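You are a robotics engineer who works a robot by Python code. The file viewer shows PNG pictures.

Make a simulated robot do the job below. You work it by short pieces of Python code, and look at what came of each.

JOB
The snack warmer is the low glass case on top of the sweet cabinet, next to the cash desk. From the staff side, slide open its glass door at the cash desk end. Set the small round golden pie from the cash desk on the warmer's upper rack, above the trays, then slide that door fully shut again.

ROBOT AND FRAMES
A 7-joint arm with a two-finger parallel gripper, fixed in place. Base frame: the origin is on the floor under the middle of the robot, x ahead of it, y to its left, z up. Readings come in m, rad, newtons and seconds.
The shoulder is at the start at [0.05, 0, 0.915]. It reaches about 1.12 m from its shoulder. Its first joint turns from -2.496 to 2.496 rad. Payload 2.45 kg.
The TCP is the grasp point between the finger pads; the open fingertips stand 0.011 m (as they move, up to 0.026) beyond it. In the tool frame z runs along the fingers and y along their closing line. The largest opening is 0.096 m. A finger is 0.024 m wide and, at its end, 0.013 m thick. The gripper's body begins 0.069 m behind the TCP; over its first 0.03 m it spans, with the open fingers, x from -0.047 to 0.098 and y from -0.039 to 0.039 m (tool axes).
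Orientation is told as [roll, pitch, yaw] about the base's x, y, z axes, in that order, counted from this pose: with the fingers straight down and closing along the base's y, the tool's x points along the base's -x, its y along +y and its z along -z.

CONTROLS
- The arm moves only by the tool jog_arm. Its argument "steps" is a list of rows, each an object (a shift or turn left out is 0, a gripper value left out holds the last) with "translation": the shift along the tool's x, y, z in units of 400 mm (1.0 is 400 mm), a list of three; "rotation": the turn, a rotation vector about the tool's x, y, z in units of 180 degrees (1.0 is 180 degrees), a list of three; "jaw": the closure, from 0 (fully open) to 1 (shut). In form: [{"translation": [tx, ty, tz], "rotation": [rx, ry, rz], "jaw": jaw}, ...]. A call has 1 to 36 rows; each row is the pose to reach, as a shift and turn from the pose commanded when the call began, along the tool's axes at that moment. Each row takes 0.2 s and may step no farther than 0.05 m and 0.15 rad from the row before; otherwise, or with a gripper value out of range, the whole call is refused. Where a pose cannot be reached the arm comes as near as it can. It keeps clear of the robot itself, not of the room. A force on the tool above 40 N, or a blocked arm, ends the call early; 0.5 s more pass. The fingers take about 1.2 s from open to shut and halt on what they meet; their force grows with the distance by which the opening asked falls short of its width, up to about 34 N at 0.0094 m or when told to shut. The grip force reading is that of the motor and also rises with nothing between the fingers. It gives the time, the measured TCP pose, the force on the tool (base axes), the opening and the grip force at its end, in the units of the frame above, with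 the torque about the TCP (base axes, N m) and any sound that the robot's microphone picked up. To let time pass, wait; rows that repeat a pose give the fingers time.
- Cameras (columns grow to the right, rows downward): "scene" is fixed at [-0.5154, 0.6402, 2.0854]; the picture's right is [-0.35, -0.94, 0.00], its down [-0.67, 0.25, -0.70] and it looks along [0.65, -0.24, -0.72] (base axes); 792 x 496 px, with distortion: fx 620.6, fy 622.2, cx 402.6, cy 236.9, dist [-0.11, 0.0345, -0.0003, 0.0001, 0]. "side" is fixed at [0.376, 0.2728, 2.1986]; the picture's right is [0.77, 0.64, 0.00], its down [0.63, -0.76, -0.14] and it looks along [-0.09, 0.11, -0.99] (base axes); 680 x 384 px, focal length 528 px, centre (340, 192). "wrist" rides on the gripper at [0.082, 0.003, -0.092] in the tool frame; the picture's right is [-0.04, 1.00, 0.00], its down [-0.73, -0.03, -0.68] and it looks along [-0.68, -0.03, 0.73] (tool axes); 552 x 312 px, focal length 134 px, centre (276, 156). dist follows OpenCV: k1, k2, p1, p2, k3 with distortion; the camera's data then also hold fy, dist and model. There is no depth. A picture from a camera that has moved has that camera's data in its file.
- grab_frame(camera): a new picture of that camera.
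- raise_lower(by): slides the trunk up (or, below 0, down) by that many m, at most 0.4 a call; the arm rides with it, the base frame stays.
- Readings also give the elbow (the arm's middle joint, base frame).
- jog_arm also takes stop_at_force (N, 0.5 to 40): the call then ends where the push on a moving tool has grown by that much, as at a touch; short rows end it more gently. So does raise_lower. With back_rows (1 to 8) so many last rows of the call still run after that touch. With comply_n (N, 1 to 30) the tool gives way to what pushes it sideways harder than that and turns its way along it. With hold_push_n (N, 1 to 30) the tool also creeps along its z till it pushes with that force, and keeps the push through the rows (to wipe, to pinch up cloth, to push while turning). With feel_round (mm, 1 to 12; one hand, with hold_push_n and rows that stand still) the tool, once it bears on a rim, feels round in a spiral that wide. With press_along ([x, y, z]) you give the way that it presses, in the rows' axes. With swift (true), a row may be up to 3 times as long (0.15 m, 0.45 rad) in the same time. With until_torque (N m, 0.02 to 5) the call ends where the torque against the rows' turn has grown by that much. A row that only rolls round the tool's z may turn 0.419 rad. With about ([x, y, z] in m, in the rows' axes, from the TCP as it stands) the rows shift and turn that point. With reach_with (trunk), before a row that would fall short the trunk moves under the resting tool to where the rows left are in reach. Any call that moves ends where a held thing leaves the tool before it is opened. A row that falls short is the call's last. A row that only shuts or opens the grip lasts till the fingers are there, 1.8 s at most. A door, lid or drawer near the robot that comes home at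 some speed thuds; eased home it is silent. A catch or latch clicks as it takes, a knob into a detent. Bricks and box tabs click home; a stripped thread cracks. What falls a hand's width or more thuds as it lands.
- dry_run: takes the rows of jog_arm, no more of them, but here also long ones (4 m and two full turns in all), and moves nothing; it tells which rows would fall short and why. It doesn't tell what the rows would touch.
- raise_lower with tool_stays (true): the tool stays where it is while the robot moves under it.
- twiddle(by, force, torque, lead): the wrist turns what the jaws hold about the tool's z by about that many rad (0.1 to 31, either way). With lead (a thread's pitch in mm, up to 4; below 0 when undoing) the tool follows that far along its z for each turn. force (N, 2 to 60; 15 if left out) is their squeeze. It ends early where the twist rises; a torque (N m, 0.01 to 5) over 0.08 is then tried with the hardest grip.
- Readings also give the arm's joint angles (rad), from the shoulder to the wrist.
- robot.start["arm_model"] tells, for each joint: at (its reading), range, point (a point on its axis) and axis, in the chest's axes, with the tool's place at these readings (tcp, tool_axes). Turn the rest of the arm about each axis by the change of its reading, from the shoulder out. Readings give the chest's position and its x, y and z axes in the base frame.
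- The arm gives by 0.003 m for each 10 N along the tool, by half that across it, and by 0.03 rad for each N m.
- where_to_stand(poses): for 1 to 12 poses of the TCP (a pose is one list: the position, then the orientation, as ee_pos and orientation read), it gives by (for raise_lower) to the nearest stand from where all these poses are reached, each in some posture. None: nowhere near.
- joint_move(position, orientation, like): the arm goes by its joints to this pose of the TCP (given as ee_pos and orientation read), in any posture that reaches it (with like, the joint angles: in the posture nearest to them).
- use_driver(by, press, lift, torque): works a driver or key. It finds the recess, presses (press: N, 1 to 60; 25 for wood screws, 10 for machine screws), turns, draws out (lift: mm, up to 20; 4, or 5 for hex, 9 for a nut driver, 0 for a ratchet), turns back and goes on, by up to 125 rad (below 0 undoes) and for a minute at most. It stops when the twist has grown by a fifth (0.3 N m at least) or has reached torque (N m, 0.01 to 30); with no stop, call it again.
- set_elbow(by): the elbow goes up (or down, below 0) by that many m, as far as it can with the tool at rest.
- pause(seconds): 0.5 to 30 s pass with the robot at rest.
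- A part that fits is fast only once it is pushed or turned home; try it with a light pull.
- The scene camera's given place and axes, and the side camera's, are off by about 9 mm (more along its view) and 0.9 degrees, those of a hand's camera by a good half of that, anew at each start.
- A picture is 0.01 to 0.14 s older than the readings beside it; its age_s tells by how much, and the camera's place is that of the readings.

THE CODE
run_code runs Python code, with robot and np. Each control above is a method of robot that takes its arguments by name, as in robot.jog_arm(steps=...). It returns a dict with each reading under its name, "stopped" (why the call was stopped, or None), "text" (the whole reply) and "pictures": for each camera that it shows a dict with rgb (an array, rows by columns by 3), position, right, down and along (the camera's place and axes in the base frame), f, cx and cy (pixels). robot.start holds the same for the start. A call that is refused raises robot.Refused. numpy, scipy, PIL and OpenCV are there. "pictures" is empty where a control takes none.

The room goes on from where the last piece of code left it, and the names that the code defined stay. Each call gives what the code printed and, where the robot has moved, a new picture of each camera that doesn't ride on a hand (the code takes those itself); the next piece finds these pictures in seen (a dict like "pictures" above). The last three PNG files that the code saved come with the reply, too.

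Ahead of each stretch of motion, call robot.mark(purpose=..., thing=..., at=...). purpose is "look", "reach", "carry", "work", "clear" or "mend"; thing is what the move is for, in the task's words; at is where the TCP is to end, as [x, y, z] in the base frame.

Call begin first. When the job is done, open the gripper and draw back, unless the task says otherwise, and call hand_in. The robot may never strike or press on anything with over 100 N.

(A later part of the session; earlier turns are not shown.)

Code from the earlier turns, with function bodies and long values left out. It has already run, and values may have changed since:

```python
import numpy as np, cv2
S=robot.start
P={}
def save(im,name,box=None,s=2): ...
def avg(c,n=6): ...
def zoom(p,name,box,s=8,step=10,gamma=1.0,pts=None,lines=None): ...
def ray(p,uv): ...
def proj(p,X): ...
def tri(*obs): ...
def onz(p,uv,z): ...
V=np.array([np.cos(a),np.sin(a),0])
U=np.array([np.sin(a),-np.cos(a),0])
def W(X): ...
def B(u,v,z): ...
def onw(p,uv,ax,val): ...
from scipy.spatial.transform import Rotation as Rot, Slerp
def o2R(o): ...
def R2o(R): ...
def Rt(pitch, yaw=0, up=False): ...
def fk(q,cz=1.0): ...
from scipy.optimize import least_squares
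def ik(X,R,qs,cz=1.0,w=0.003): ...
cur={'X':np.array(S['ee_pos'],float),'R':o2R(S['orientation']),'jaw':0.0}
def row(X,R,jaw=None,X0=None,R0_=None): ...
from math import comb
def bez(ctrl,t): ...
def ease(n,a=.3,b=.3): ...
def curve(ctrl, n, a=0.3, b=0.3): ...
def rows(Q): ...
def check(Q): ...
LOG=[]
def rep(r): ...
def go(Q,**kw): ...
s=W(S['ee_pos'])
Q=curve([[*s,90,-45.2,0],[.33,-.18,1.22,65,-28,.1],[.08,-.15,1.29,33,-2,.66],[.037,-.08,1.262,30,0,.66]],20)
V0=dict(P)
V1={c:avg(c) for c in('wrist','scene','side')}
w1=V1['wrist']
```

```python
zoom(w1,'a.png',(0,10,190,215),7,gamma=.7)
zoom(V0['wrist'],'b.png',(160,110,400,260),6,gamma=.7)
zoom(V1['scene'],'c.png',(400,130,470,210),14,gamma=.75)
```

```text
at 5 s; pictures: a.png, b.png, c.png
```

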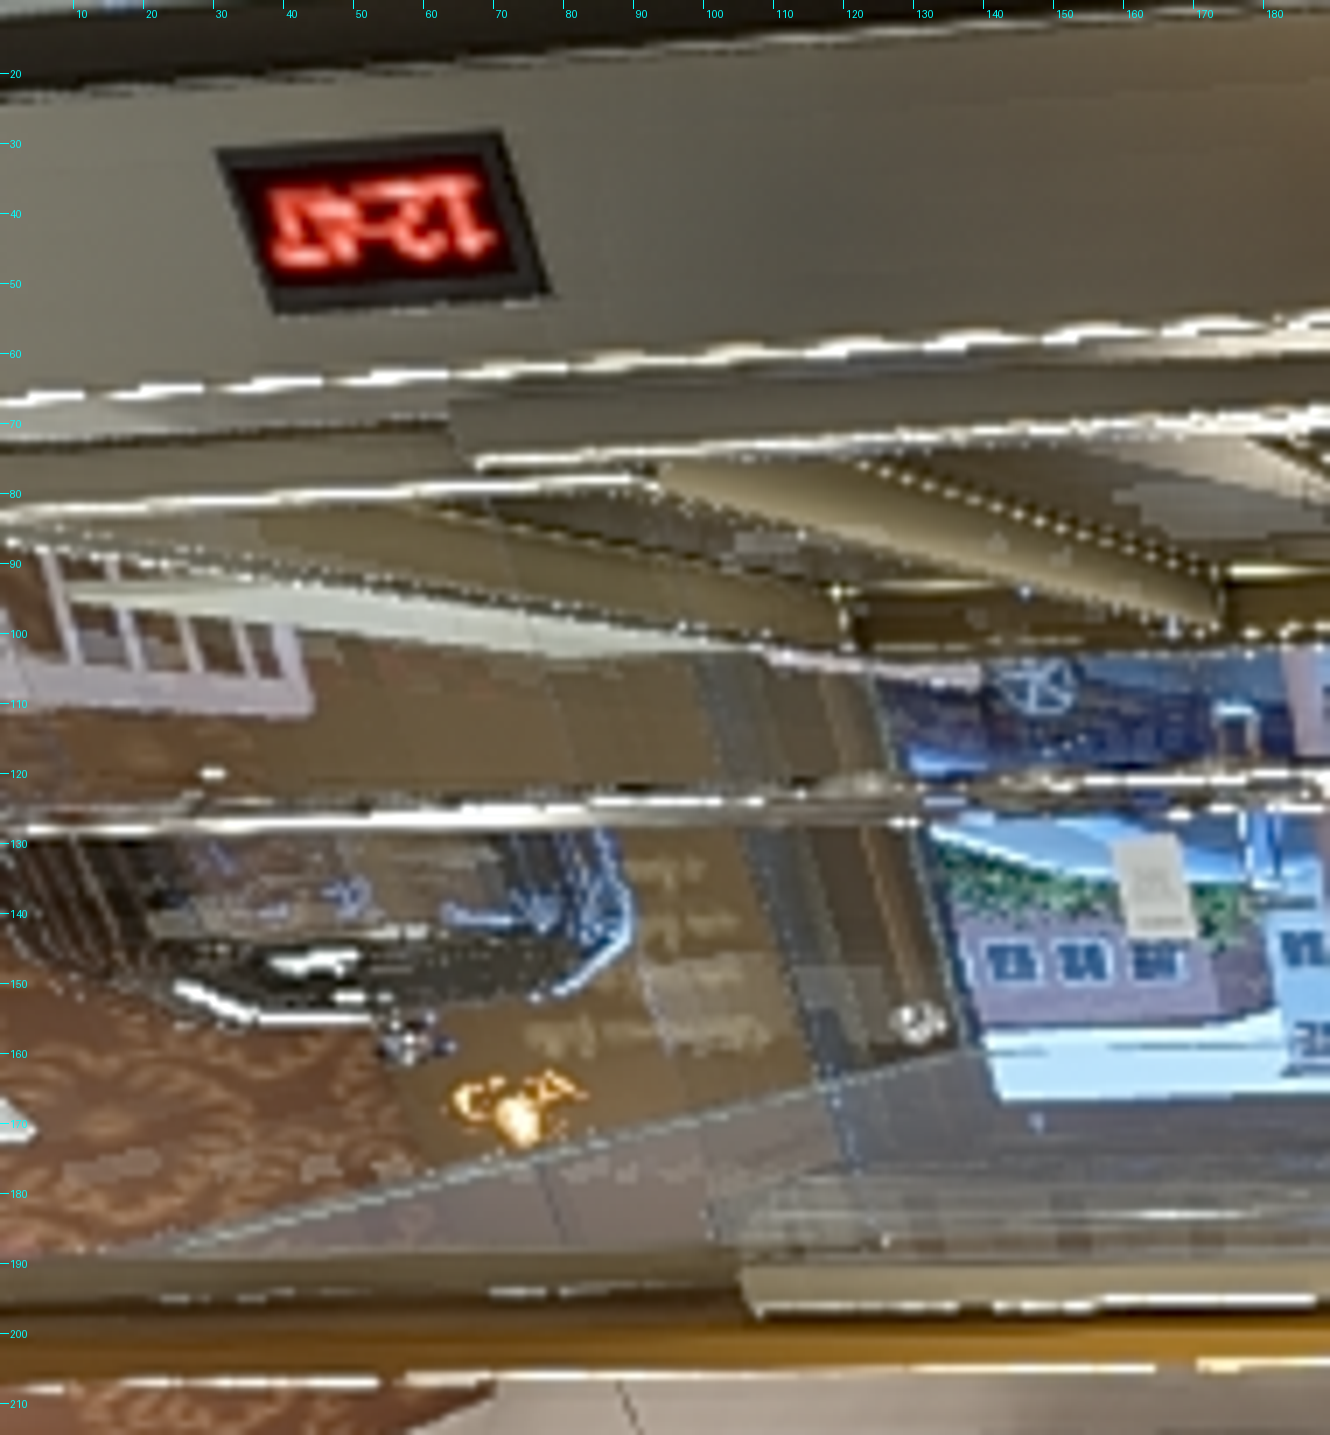

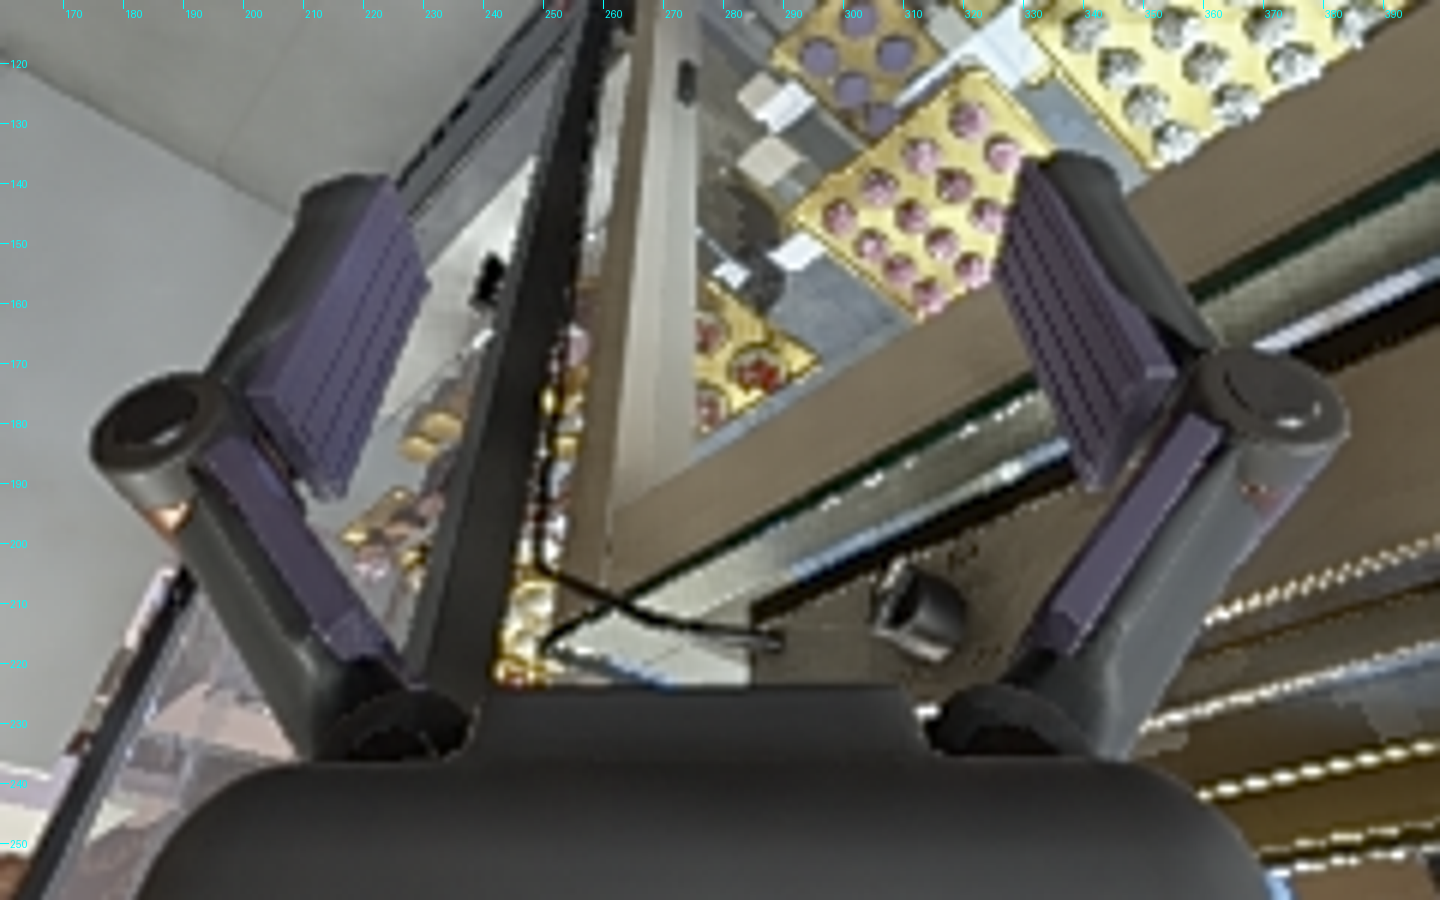

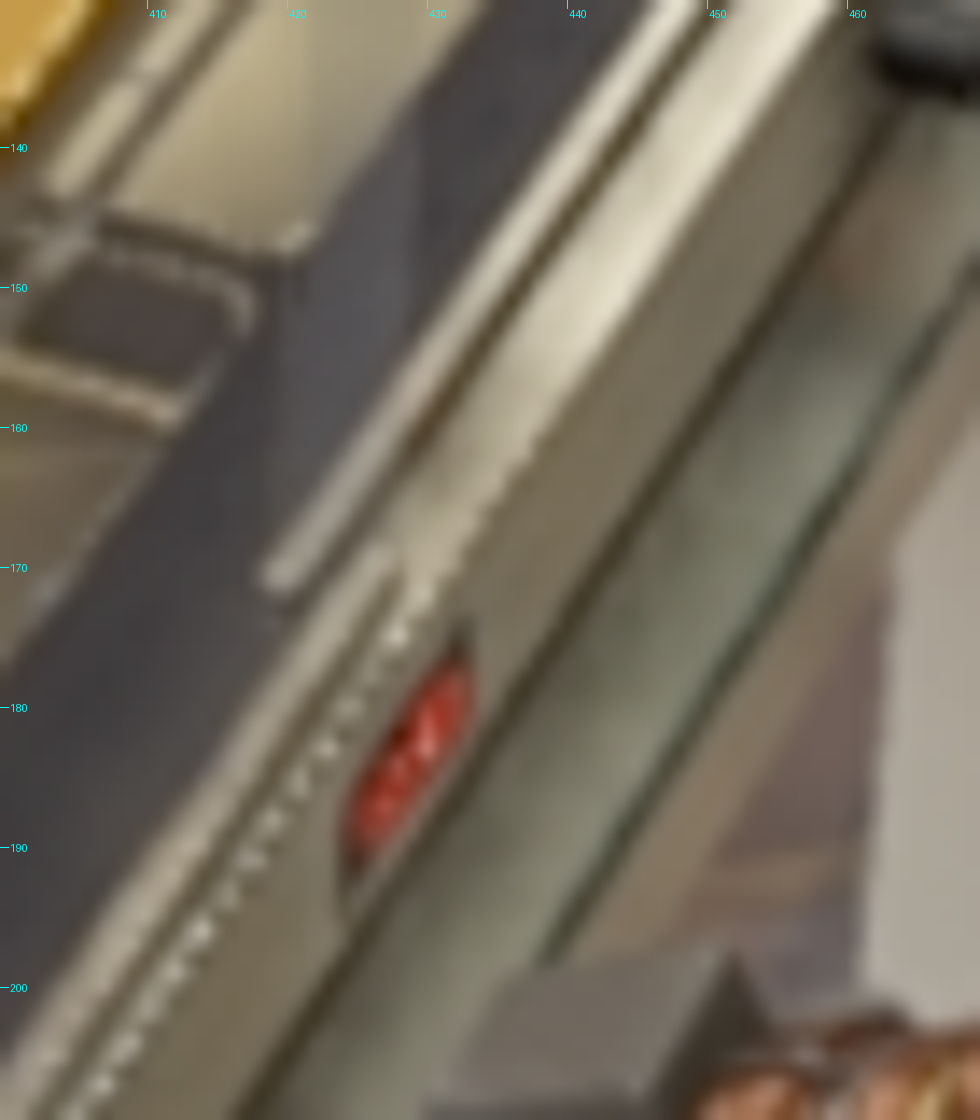

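```python
def tp(r): return np.array(r['ee_pos'],float),o2R(r['orientation'])
VIEW={'sc':('scene',V0['scene'],None),'sd':('side',V0['side'],None),'w0':('wrist',V0['wrist'],tp(S)),'w1':('wrist',V1['wrist'],tp(LOG[0]))}
TOOL={0:tp(S),1:tp(LOG[0])}
PAR={} # name:(init,sigma)
for c,sp,sr in(('scene',.007,.012),('side',.007,.012),('wrist',.0035,.007)):
    for i in range(3): PAR[f'{c}_t{i}']=(0,sp); PAR[f'{c}_r{i}']=(0,sr)
def par(**kw):
    for k,v in kw.items(): PAR[k]=v if isinstance(v,tuple) else (v,.05)
par(ou=0,ov=0,yaw=0,zt=1.344,zb=1.105,z0=1.065,L=.65,Dp=.36,gw=.0525,du0=.295,du1=.35,dz0=1.075,dz1=1.10,dv=(-.001,.001),
    hu0=.031,hu1=.043,hv=-.012,hvb=.003,hz0=1.2,hz1=1.255,swu=.09,swv=-.005,swz=1.1,ru=.335,rv=.005,rz=1.117,
    rk=1.196,ku0=.013,ku1=.081,kdu=.072,kv0=.058,kv1=.155,kv2=.255,
    kx=.012,ky1=.03,kz1=-.02,ky0=.06,kz0=-.03,tz1=(.025,.002),tx=(.011,.001),ty1=(.0175,.002),ty0=(.049,.002),tz0=(.011,.001),bx=(-.047,.001),by=.015,bz0=(-.069,.001),bz1=-.1)
def cam(view,x):
    c,p,T=VIEW[view]; q=dict(p)
    t=np.array([x[f'{c}_t{i}'] for i in range(3)]); r=np.array([x[f'{c}_r{i}'] for i in range(3)])
    M=np.stack([p['right'],p['down'],p['along']],1); M2=M@Rot.from_rotvec(r).as_matrix()
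    q['position']=np.array(p['position'])+M@t*(np.array([1,1,1])); q['right'],q['down'],q['along']=M2.T; return q
def WP(x,u,v,z):
    c,s=np.cos(x['yaw']),np.sin(x['yaw']); return B(x['ou']+c*u-s*v,x['ov']+s*u+c*v,z)
def PT(x,e):
    kind=e[0]; val=[eval(k,{},x) if isinstance(k,str) else k for k in e[1:]]
    if kind=='w': return WP(x,*val)
    if kind=='f': return B(*val)
    X,R=TOOL[kind]; return X+R@np.array(val)
OBS=[];LIN=[]
def ob(e,sig=.6,**kw):
    for v,uv in kw.items(): OBS.append((e,v,np.array(uv,float),sig))
def ln(e1,e2,sig=.6,**kw):
    for v,L in kw.items():
        for uv in L: LIN.append((e1,e2,v,np.array(uv,float),sig))
def free(name,sig=.7,**kw):
    X,_=tri(*[(VIEW[v][1],uv) for v,uv in kw.items()]); w=W(X)
    par(**{name+'_u':(w[0],.3),name+'_v':(w[1],.3),name+'_z':(w[2],.3)}); ob(('f',name+'_u',name+'_v',name+'_z'),sig,**kw)
ob((1,'kx','ky1','kz1'),w1=(316,159.6)); ob((1,'kx','-ky1','kz1'),w1=(237,162))
ob((1,'-kx','ky1','kz1'),sd=(311.2,183.3),sc=(408,232)); ob((1,'-kx','-ky1','kz1'),sd=(314.3,216.7))
ob((0,'kx','ky0','kz0'),w0=(371.8,174.7)); ob((0,'kx','-ky0','kz0'),w0=(185.5,179))
ob((1,'tx','ty1','tz1'),w1=(293.7,128)); ob((1,'tx','-ty1','tz1'),w1=(259.5,129.3))
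ob((1,'-tx','ty1','tz1'),1,w1=(292.7,146.5)); ob((1,'-tx','-ty1','tz1'),1,w1=(262.5,147),sc=(400,219.5))
ob((1,'-tx','ty1+.005','tz1'),1,sd=(335,186.8),sc=(390,233.5)); ob((1,'-tx','-ty1-.005','tz1'),1,sd=(337.5,212.8)); ob((1,'tx','ty1+.005','tz1'),1.2,sc=(394.5,243.5))
ob((0,'tx','ty0','tz0'),w0=(330,135.5)); ob((0,'tx','-ty0','tz0'),w0=(224,138.7)); ob((0,'-tx','ty0','tz0'),1,w0=(324.8,154.5)); ob((0,'-tx','-ty0','tz0'),1,w0=(231,157))
ob((1,'bx','by','bz0'),1,sd=(289.3,189),sc=(430,209)); ob((1,'bx','-by','bz0'),1,sd=(290.7,207.3),sc=(437,199))
ob((1,'bx','by','bz1'),1,sd=(270.3,189.3),sc=(445,208)); ob((1,'bx','-by','bz1'),1,sd=(271.7,207.7),sc=(451.5,197))
ob(('w','du1','dv','dz0'),w1=(30.3,31),w0=(449,150)); ob(('w','du0','dv','dz0'),w1=(71,28.3),w0=(520,119.7))
ob(('w','du0','dv','dz1'),w1=(78.5,51.7)); ob(('w','du1','dv','dz1'),w1=(38.3,54.5),w0=(471.5,165))
ob(('w','(du0+du1)/2','dv','(dz0+dz1)/2'),sc=(428.7,184))
ob(('w','swu','swv','swz'),1,sc=(386.5,247),sd=(361.8,231.5),w1=(231,36))
ob(('w',0,0,'zt'),sc=(360.8,187),sd=(365.5,167.5),w1=(301.5,202.3)); ob(('w',0,'gw','zt'),sc=(336,179.7),sd=(397.5,165))
ob(('w','L',0,'zt'),sc=(482,32)); ob(('w','L','gw','zt'),sc=(463,27.5)); ob(('w',0,'Dp','zt'),1,sc=(203,139),sd=(583,146.5))
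ln(('w',0,0,'zb'),('w',.6,0,'zb'),w1=[(297,49),(200,54.5),(100,61),(5,66.7)],w0=[(552,151),(460,181.5),(362,212)],sc=[(367,266.4),(403.3,214.5),(428.3,173.3)])
ln(('w',0,0,'z0'),('w',.6,0,'z0'),1,w1=[(298,3.5),(200,9.5),(100,17),(5,23.5)],w0=[(552,96),(470,132.5),(380,171),(285,213)])
ln(('w',0,0,'zt'),('w',.6,0,'zt'),w1=[(200,204),(100,205.7),(5,207.7)],sd=[(372,224),(378,285)])
ob(('w','hu1','hv','hz0'),w1=(270.8,110)); ob(('w','hu0','hv','hz0'),w1=(279.5,109.7),sc=(376.5,234.5)); ob(('w','hu0','hv','hz1'),w1=(280.5,151.7),sc=(376,214),sd=(358.5,194)); ob(('w','hu1','hv','hz1'),w1=(272.5,152),sd=(359,201))
ob(('w','hu0','hvb','hz1'),sc=(369.5,211)); ob(('w','hu0','hvb','hz0'),sc=(370.5,232))
ob(('w','ru','rv','rz'),1,w1=(67.5,76),sc=(427,168.5),w0=(530,177))
ob(('w','ku0','kv1','rk'),sc=(300.8,217),sd=(444,180.5)); ob(('w','ku1','kv1','rk'),sc=(318,196),sd=(447.8,215)); ob(('w','ku0','kv2','rk'),1,sc=(261.5,204),sd=(495,176))
ob(('w','ku1+kdu','kv1','rk'),sd=(452.8,253)); ob(('w','ku1+2*kdu','kv1','rk'),sd=(457.5,291.5)); ob(('w','ku1+3*kdu','kv1','rk'),sd=(462.3,330.7)); ob(('w','ku1+4*kdu','kv1','rk'),sd=(467.3,370.5))
ob(('w','ku1','kv2','rk'),sd=(498.7,210),sc=(279.5,184)); ob(('w','ku1+kdu','kv2','rk'),sd=(504,248)); ob(('w','ku1+3*kdu','kv2','rk'),sd=(514.5,325.5))
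ln(('w',0,'kv0','rk'),('w',.6,'kv0','rk'),sc=[(341,228),(354,212),(364,199),(381,175.5),(392,162)],w1=[(288,115.3),(240,116.8)])
free('pie',sc=(290.8,413),sd=(367.8,96.5)); free('cab',sc=(365.5,313),sd=(345.5,169)); free('desk',sc=(367,362),sd=(344,177.5))
free('pinkA',sc=(326,387.3),sd=(354.2,124.7)); free('pinkB',sc=(345.7,358.3),sd=(355.7,158.5)); free('pinkC',sc=(292.7,371.5),sd=(388,122.5)); free('tealA',sc=(257,360),sd=(423,116.5))
free('knob',1.5,sc=(467,132.5),w0=(312,211)); free('cabh',1,sc=(467,238),w0=(274,123)); free('pu1',1,sc=(421.7,264.5),w0=(295.7,118.7)); free('pu2',1,sc=(415.5,276),w0=(302.7,112.3))
def solve(show=1.8):
    names=list(PAR); x0=np.array([PAR[k][0] for k in names],float); sg=np.array([PAR[k][1] for k in names])
    def res(v):
        x=dict(zip(names,v)); cs={k:cam(k,x) for k in VIEW}; out=[]
        for e,w,uv,s in OBS: out+=list((proj(cs[w],PT(x,e))-uv)/s)
        for e1,e2,w,uv,s in LIN:
            o,d=ray(cs[w],uv); A,Bp=PT(x,e1),PT(x,e2); n=np.cross(A-o,Bp-o); n/=np.linalg.norm(n)
            c=cs[w]; out.append((d@n)/(d@c['along'])*c['f']/np.hypot(n@c['right'],n@c['down'])/s)
        return np.r_[out,(v-x0)/sg]
    st=np.array([globals().get('XF',{}).get(k,PAR[k][0]) for k in names],float)
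    s=least_squares(res,st,loss='soft_l1',f_scale=1.5,x_scale=sg,max_nfev=40)
    x=dict(zip(names,s.x)); sdv=dict(zip(names,np.sqrt(np.diag(np.linalg.inv(s.jac.T@s.jac)))))
    for i,(e,w,uv,sg_) in enumerate(OBS):
        r=s.fun[2*i:2*i+2]
        if np.linalg.norm(r)>show: print('res',e,w,uv,r*sg_)
    for i,(e1,e2,w,uv,sg_) in enumerate(LIN):
        r=s.fun[2*len(OBS)+i]
        if abs(r)>show: print('lres',e1,w,uv,round(r*sg_,2))
    print('cost',s.cost,len(s.fun)); return x,sdv
XF,SD=solve()
def show(keys=None): print('; '.join(f'{k} {XF[k]:.4f}±{SD[k]:.4f}' for k in (keys.split() if keys else XF)))
show()
print('handle',W(WP(XF,(XF['hu0']+XF['hu1'])/2,XF['hv'],XF['hz0'])).round(4).tolist())
```

```text
res (1, 'tx', 'ty1+.005', 'tz1') sc [394.5 243.5] [ 1.832 -2.192]
lres ('w', 0, 0, 'zb') sc [428.3 173.3] -1.22
cost 45.27491980974335 322
scene_t0 -0.0063±0.0045; scene_r0 0.0054±0.0029; scene_t1 -0.0077±0.0037; scene_r1 0.0047±0.0036; scene_t2 -0.0018±0.0053; scene_r2 -0.0022±0.0035; side_t0 -0.0005±0.0037; side_r0 -0.0028±0.0046; side_t1 -0.0021±0.0042; side_r1 0.0001±0.0041; side_t2 0.0052±0.0048; side_r2 0.0064±0.0040; wrist_t0 -0.0001±0.0005; wrist_r0 -0.0053±0.0041; wrist_t1 -0.0014±0.0008; wrist_r1 -0.0080±0.0036; wrist_t2 -0.0005±0.0006; wrist_r2 -0.0001±0.0014; ou 0.0028±0.0007; ov 0.0003±0.0011; yaw -0.0047±0.0038; zt 1.3591±0.0010; zb 1.1382±0.0009; z0 1.0888±0.0011; L 0.6539±0.0046; Dp 0.3532±0.0024; gw 0.0512±0.0009; du0 0.2993±0.0010; du1 0.3566±0.0009; dz0 1.0997±0.0009; dz1 1.1267±0.0009; dv -0.0014±0.0008; hu0 0.0316±0.0008; hu1 0.0429±0.0008; hv -0.0119±0.0008; hvb 0.0022±0.0011; hz0 1.2136±0.0008; hz1 1.2710±0.0008; swu 0.0887±0.0014; swv -0.0055±0.0019; swz 1.1221±0.0017; ru 0.3362±0.0011; rv 0.0056±0.0012; rz 1.1518±0.0011; rk 1.2154±0.0011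; ku0 0.0126±0.0012; ku1 0.0792±0.0011; kdu 0.0700±0.0004; kv0 0.0595±0.0011; kv1 0.1524±0.0011; kv2 0.2478±0.0016; kx 0.0118±0.0010; ky1 0.0295±0.0005; kz1 -0.0188±0.0013; ky0 0.0621±0.0010; kz0 -0.0343±0.0011; tz1 0.0272±0.0011; tx 0.0115±0.0003; ty1 0.0173±0.0004; ty0 0.0486±0.0004; tz0 0.0115±0.0009; bx -0.0452±0.0012; by 0.0151±0.0007; bz0 -0.0769±0.0016; bz1 -0.1113±0.0015; pie_u -0.2531±0.0023; pie_v 0.0546±0.0028; pie_z 0.9227±0.0048; cab_u -0.0503±0.0017; cab_v -0.0238±0.0018; cab_z 1.0672±0.0033; desk_u -0.0596±0.0022; desk_v -0.0250±0.0023; desk_z 0.8979±0.0048; pinkA_u -0.1786±0.0022; pinkA_v 0.0110±0.0024; pinkA_z 0.9439±0.0045; pinkB_u -0.0958±0.0021; pinkB_v 0.0070±0.0023; pinkB_z 0.9423±0.0044; pinkC_u -0.1757±0.0022; pinkC_v 0.0939±0.0027; pinkC_z 0.9452±0.0044; tealA_u -0.1828±0.0023; tealA_v 0.1812±0.0030; tealA_z 0.9426±0.0045; knob_u 0.5718±0.0054; knob_v -0.0135±0.0059; knob_z 1.1114±0.0045; cabh_u 0.7061±0.0116; cabh_v -0.0074±0.0062; cabh_z 0.5805±0.0156; pu1_u 0.6527±0.0106; pu1_v 0.1329±0.0075; pu1_z 0.4330±0.0159; pu2_u 0.5934±0.0088; pu2_v 0.1314±0.0068; pu2_z 0.4333±0.0142
handle [0.04, -0.0118, 1.2136]
at 5 s; pictures: none, as the robot has not moved
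```

```python
J=lambda w:1-w/0.096
YW=np.degrees(XF['yaw'])
c=cur['q']
Q=curve([c,[.040,-.06,1.257,26,YW,J(.027)],[.040,-.0285,1.253,24,YW,J(.027)]],6,.35,.5)
Q=np.vstack([Q,np.r_[Q[-1,:5],J(.006)]])
Qs=curve([Q[-1],Q[-1]+[.24,.24*XF['yaw'],0,0,0,0]],16)
check(Q); d=robot.dry_run(steps=rows(np.vstack([Q,Qs]))); print(d['text'])
if 'every row' in d['text']:
    robot.mark(purpose='reach',thing="handle of the warmer's glass door at the cash desk end",at=B(*Q[-1,:3]).tolist())
    r=go(Q); V2={c:avg(c) for c in('wrist','scene','side')}; T2=tp(r)
    zoom(V2['wrist'],'a.png',(0,0,552,312),2.8,step=20,gamma=.75)
    zoom(V2['side'],'b.png',(270,160,410,245),10,gamma=.75)
    zoom(V2['scene'],'c.png',(340,170,480,265),10,gamma=.75)
```

```text
max step 0.012610864477894607 0.02873997536476137
every row is in reach
t 6.8 stopped None | W [0.0393, -0.0299, 1.2521] pitch 24.2 yaw -0.2 roll -0.0 F [0.425 0.281 0.   ] M [0.17, -0.17, 0.01] w 0.0139 gf 27.4
 q [-1.122, -0.131, -0.209, 0.604, 0.394, 0.012, 0.024] elbow [ 0.04  -0.472  1.446] chest [-0.0001, -0.0001, 0.9999] []
at 7 s; pictures: scene, side, a.png, b.png, c.png
```

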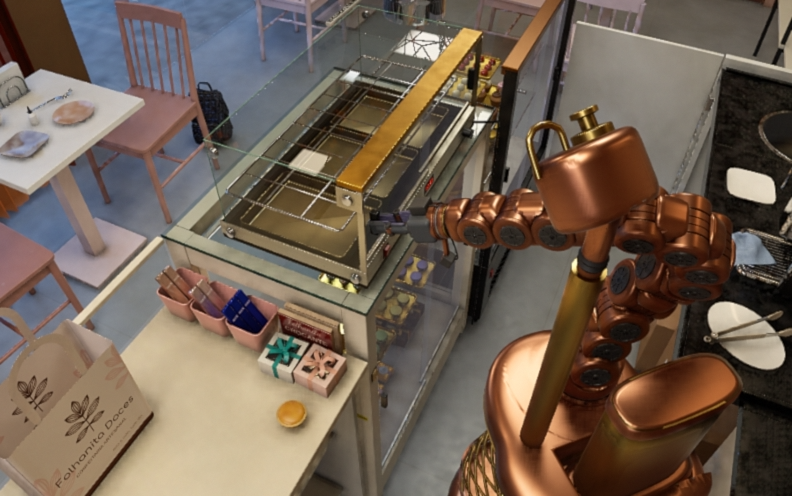

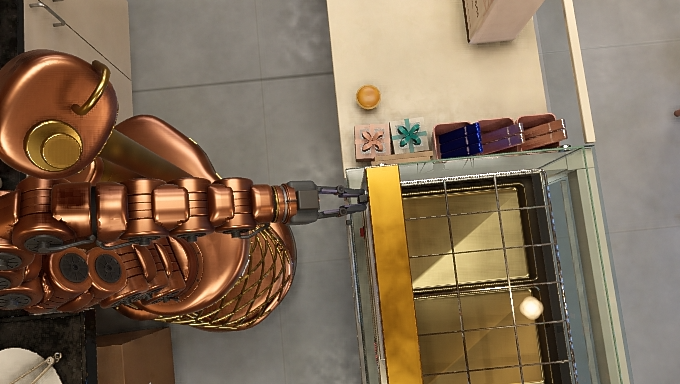

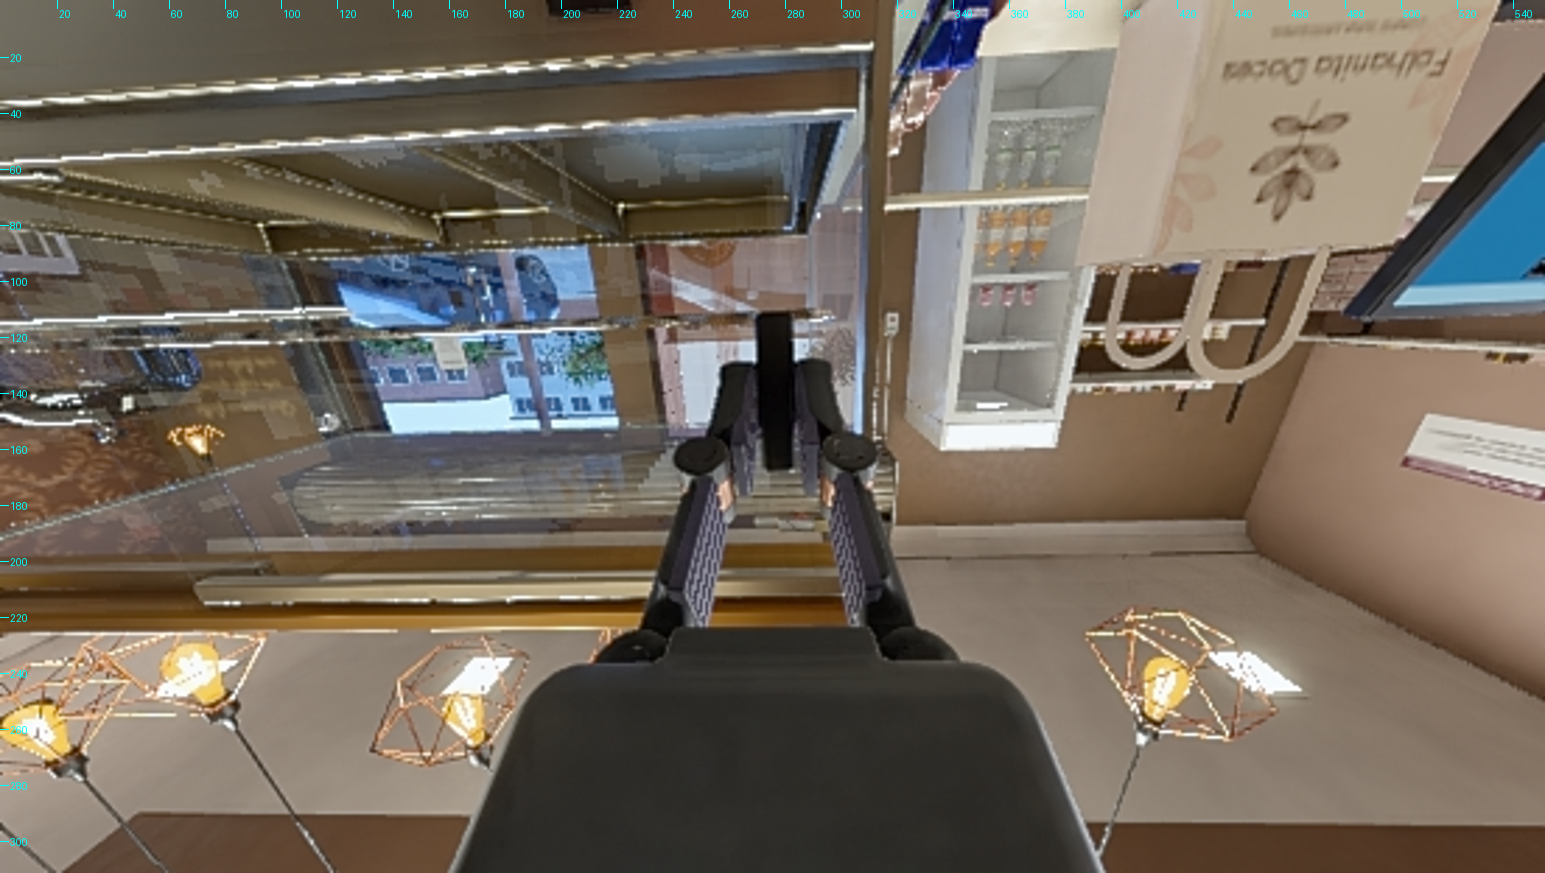

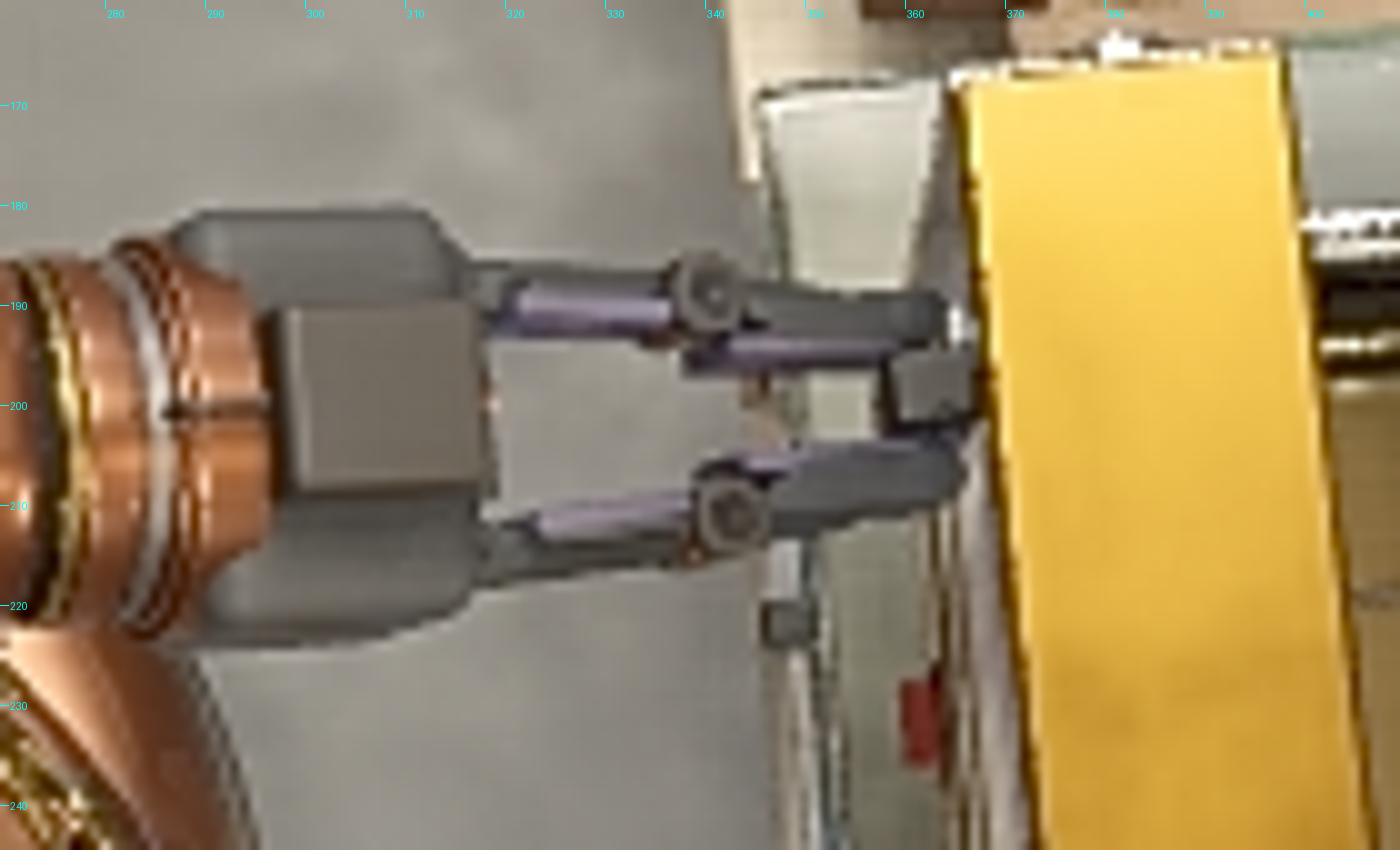

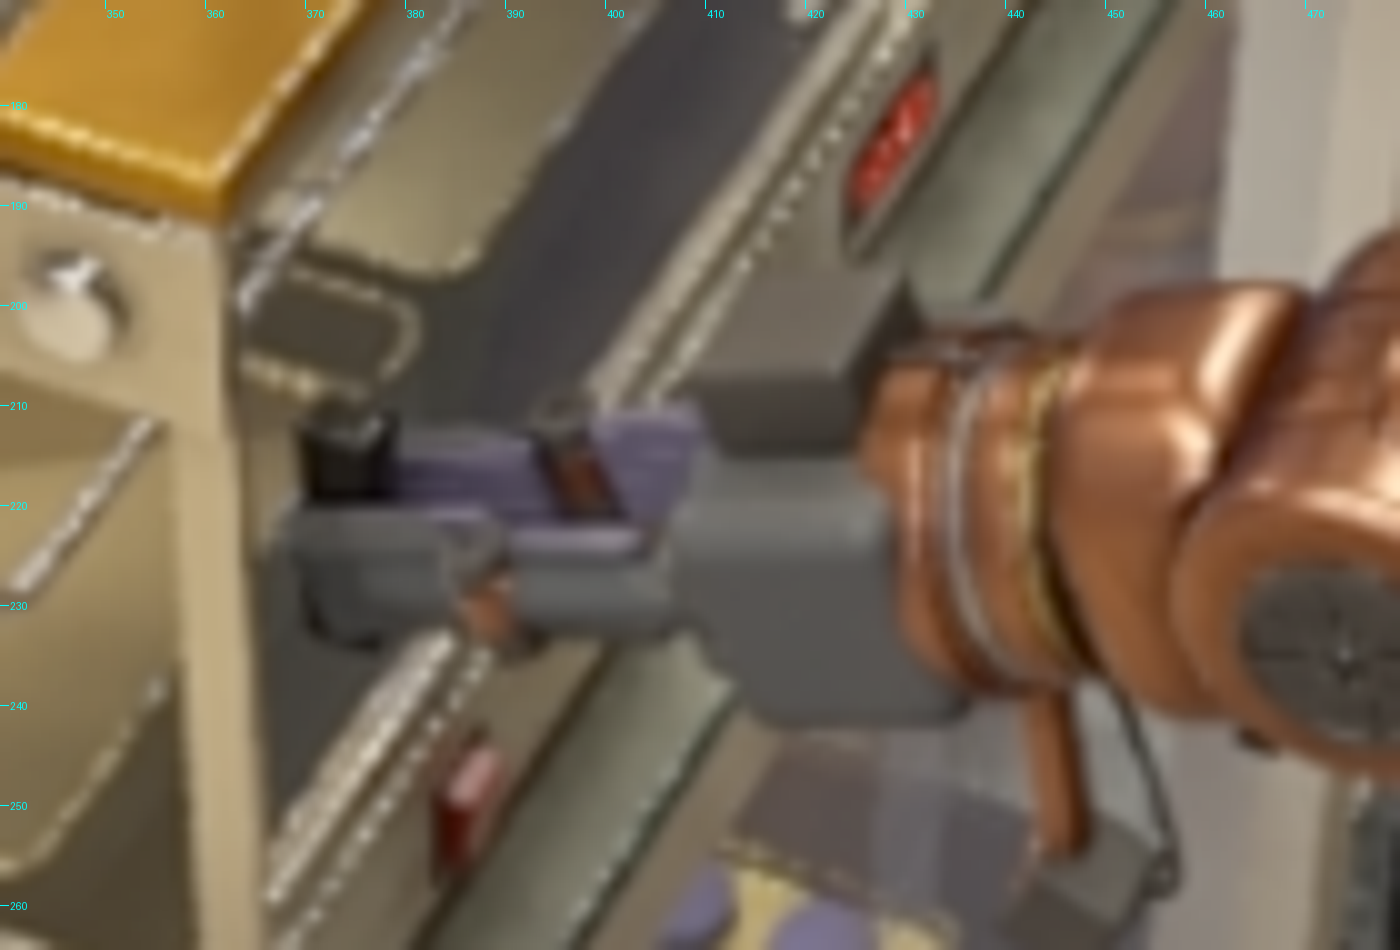

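```python
c=cur['q']
Qs=curve([c,c+[.24,.24*XF['yaw'],0,0,0,0]],16,.3,.45)
robot.mark(purpose='work',thing="slide open the warmer's glass door at the cash desk end",at=B(*Qs[-1,:3]).tolist())
r=go(Qs); V3={c:avg(c) for c in('wrist','scene','side')}; T3=tp(r)
zoom(V3['wrist'],'a.png',(0,0,552,312),2.8,step=20,gamma=.75)
zoom(V3['scene'],'c.png',(320,90,500,300),6,gamma=.75)
```

```text
t 10.3 stopped None | W [0.2794, -0.0302, 1.2517] pitch 24.4 yaw -0.2 roll 0.0 F [-0.774  1.205 -1.9  ] M [-0.02, 0.08, 0.2] w 0.0139 gf 28.0
 q [-0.223, -0.093, 0.36, 0.569, -0.19, 0.063, -0.56] elbow [ 0.259 -0.479  1.42 ] chest [0.0, -0.0001, 0.9999] []
at 10 s; pictures: scene, side, a.png, c.png
```

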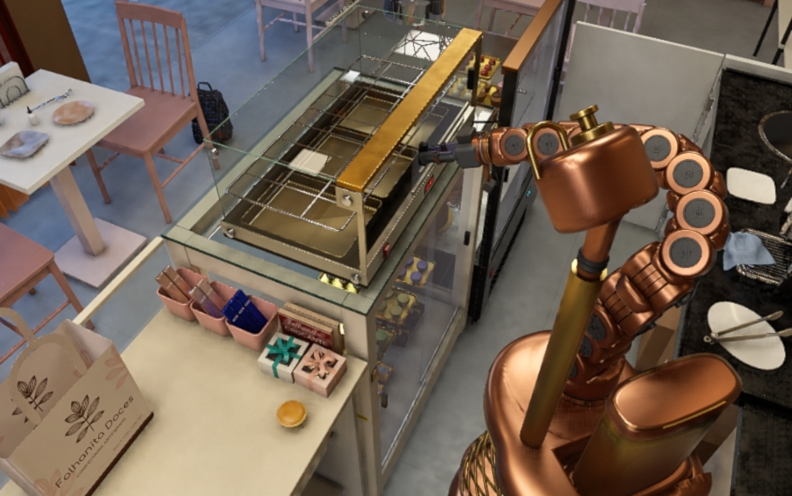

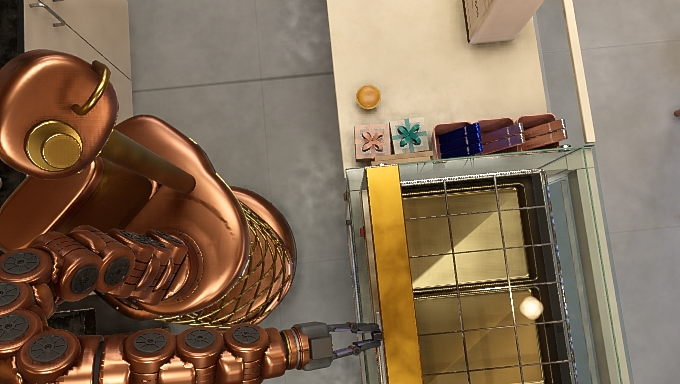

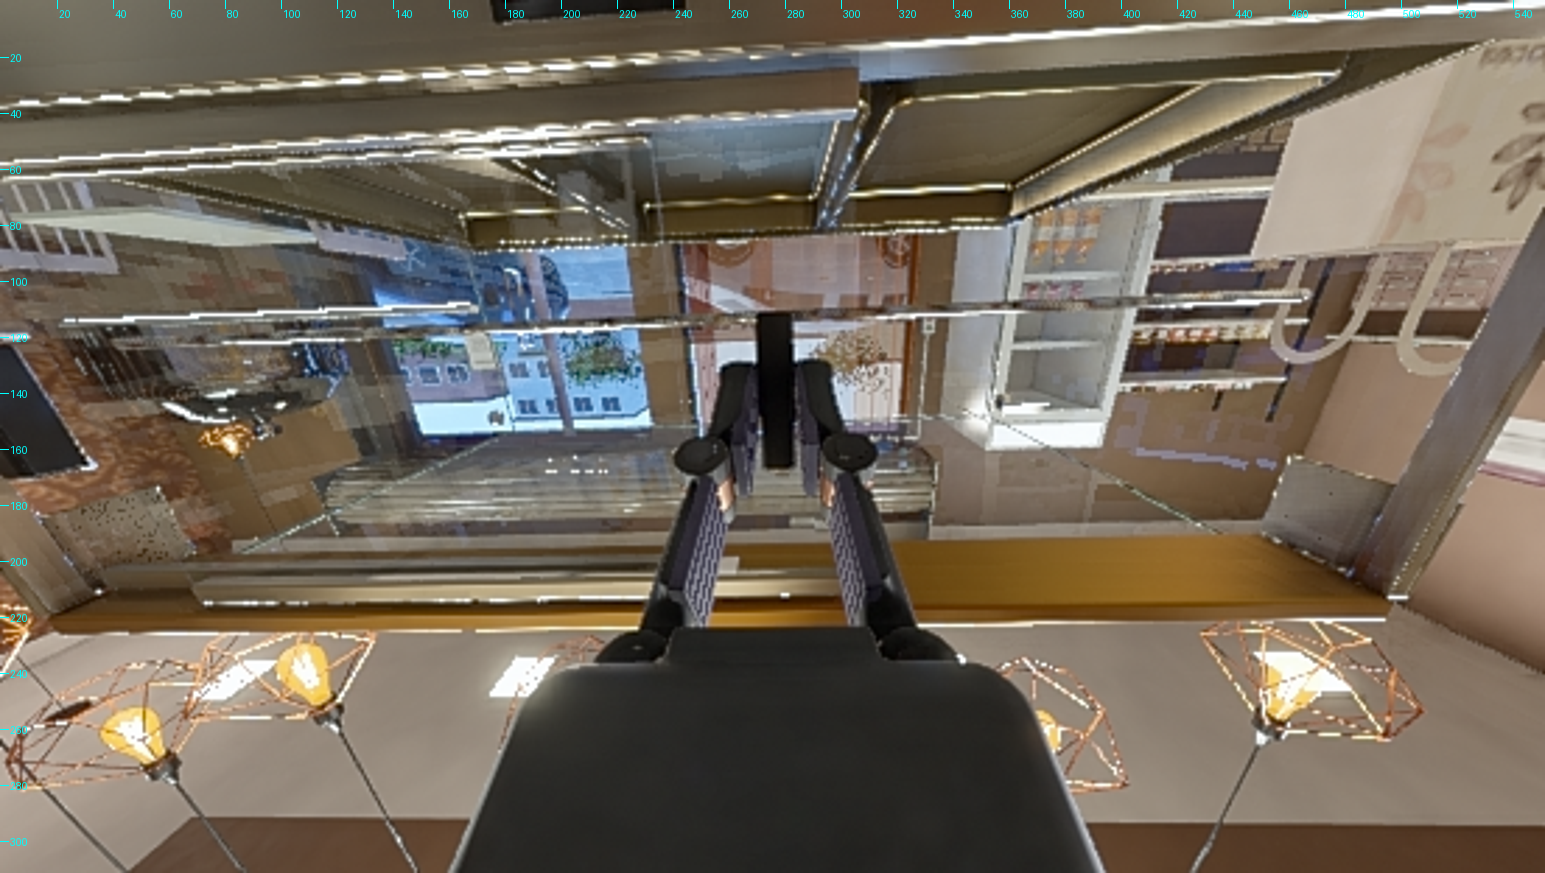

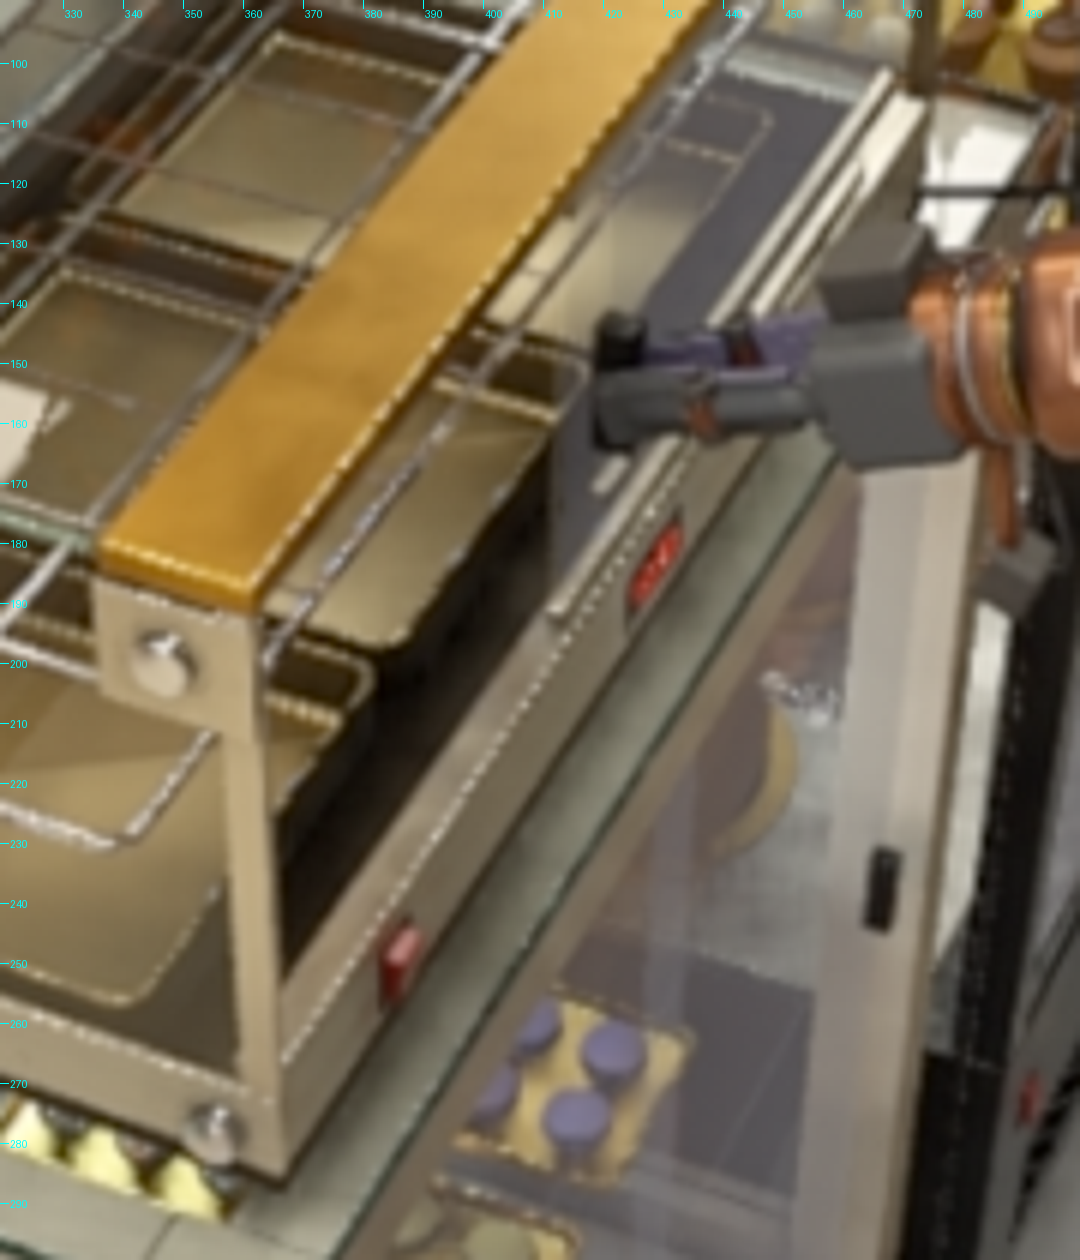

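```python
zoom(V3['wrist'],'a.png',(300,0,552,235),6,step=10,gamma=.75)
zoom(V3['side'],'b.png',(280,290,420,384),10,gamma=.75)
zoom(V2['wrist'],'c.png',(180,0,340,235),6,step=10,gamma=.75)
```

```text
at 10 s; pictures: a.png, b.png, c.png
```

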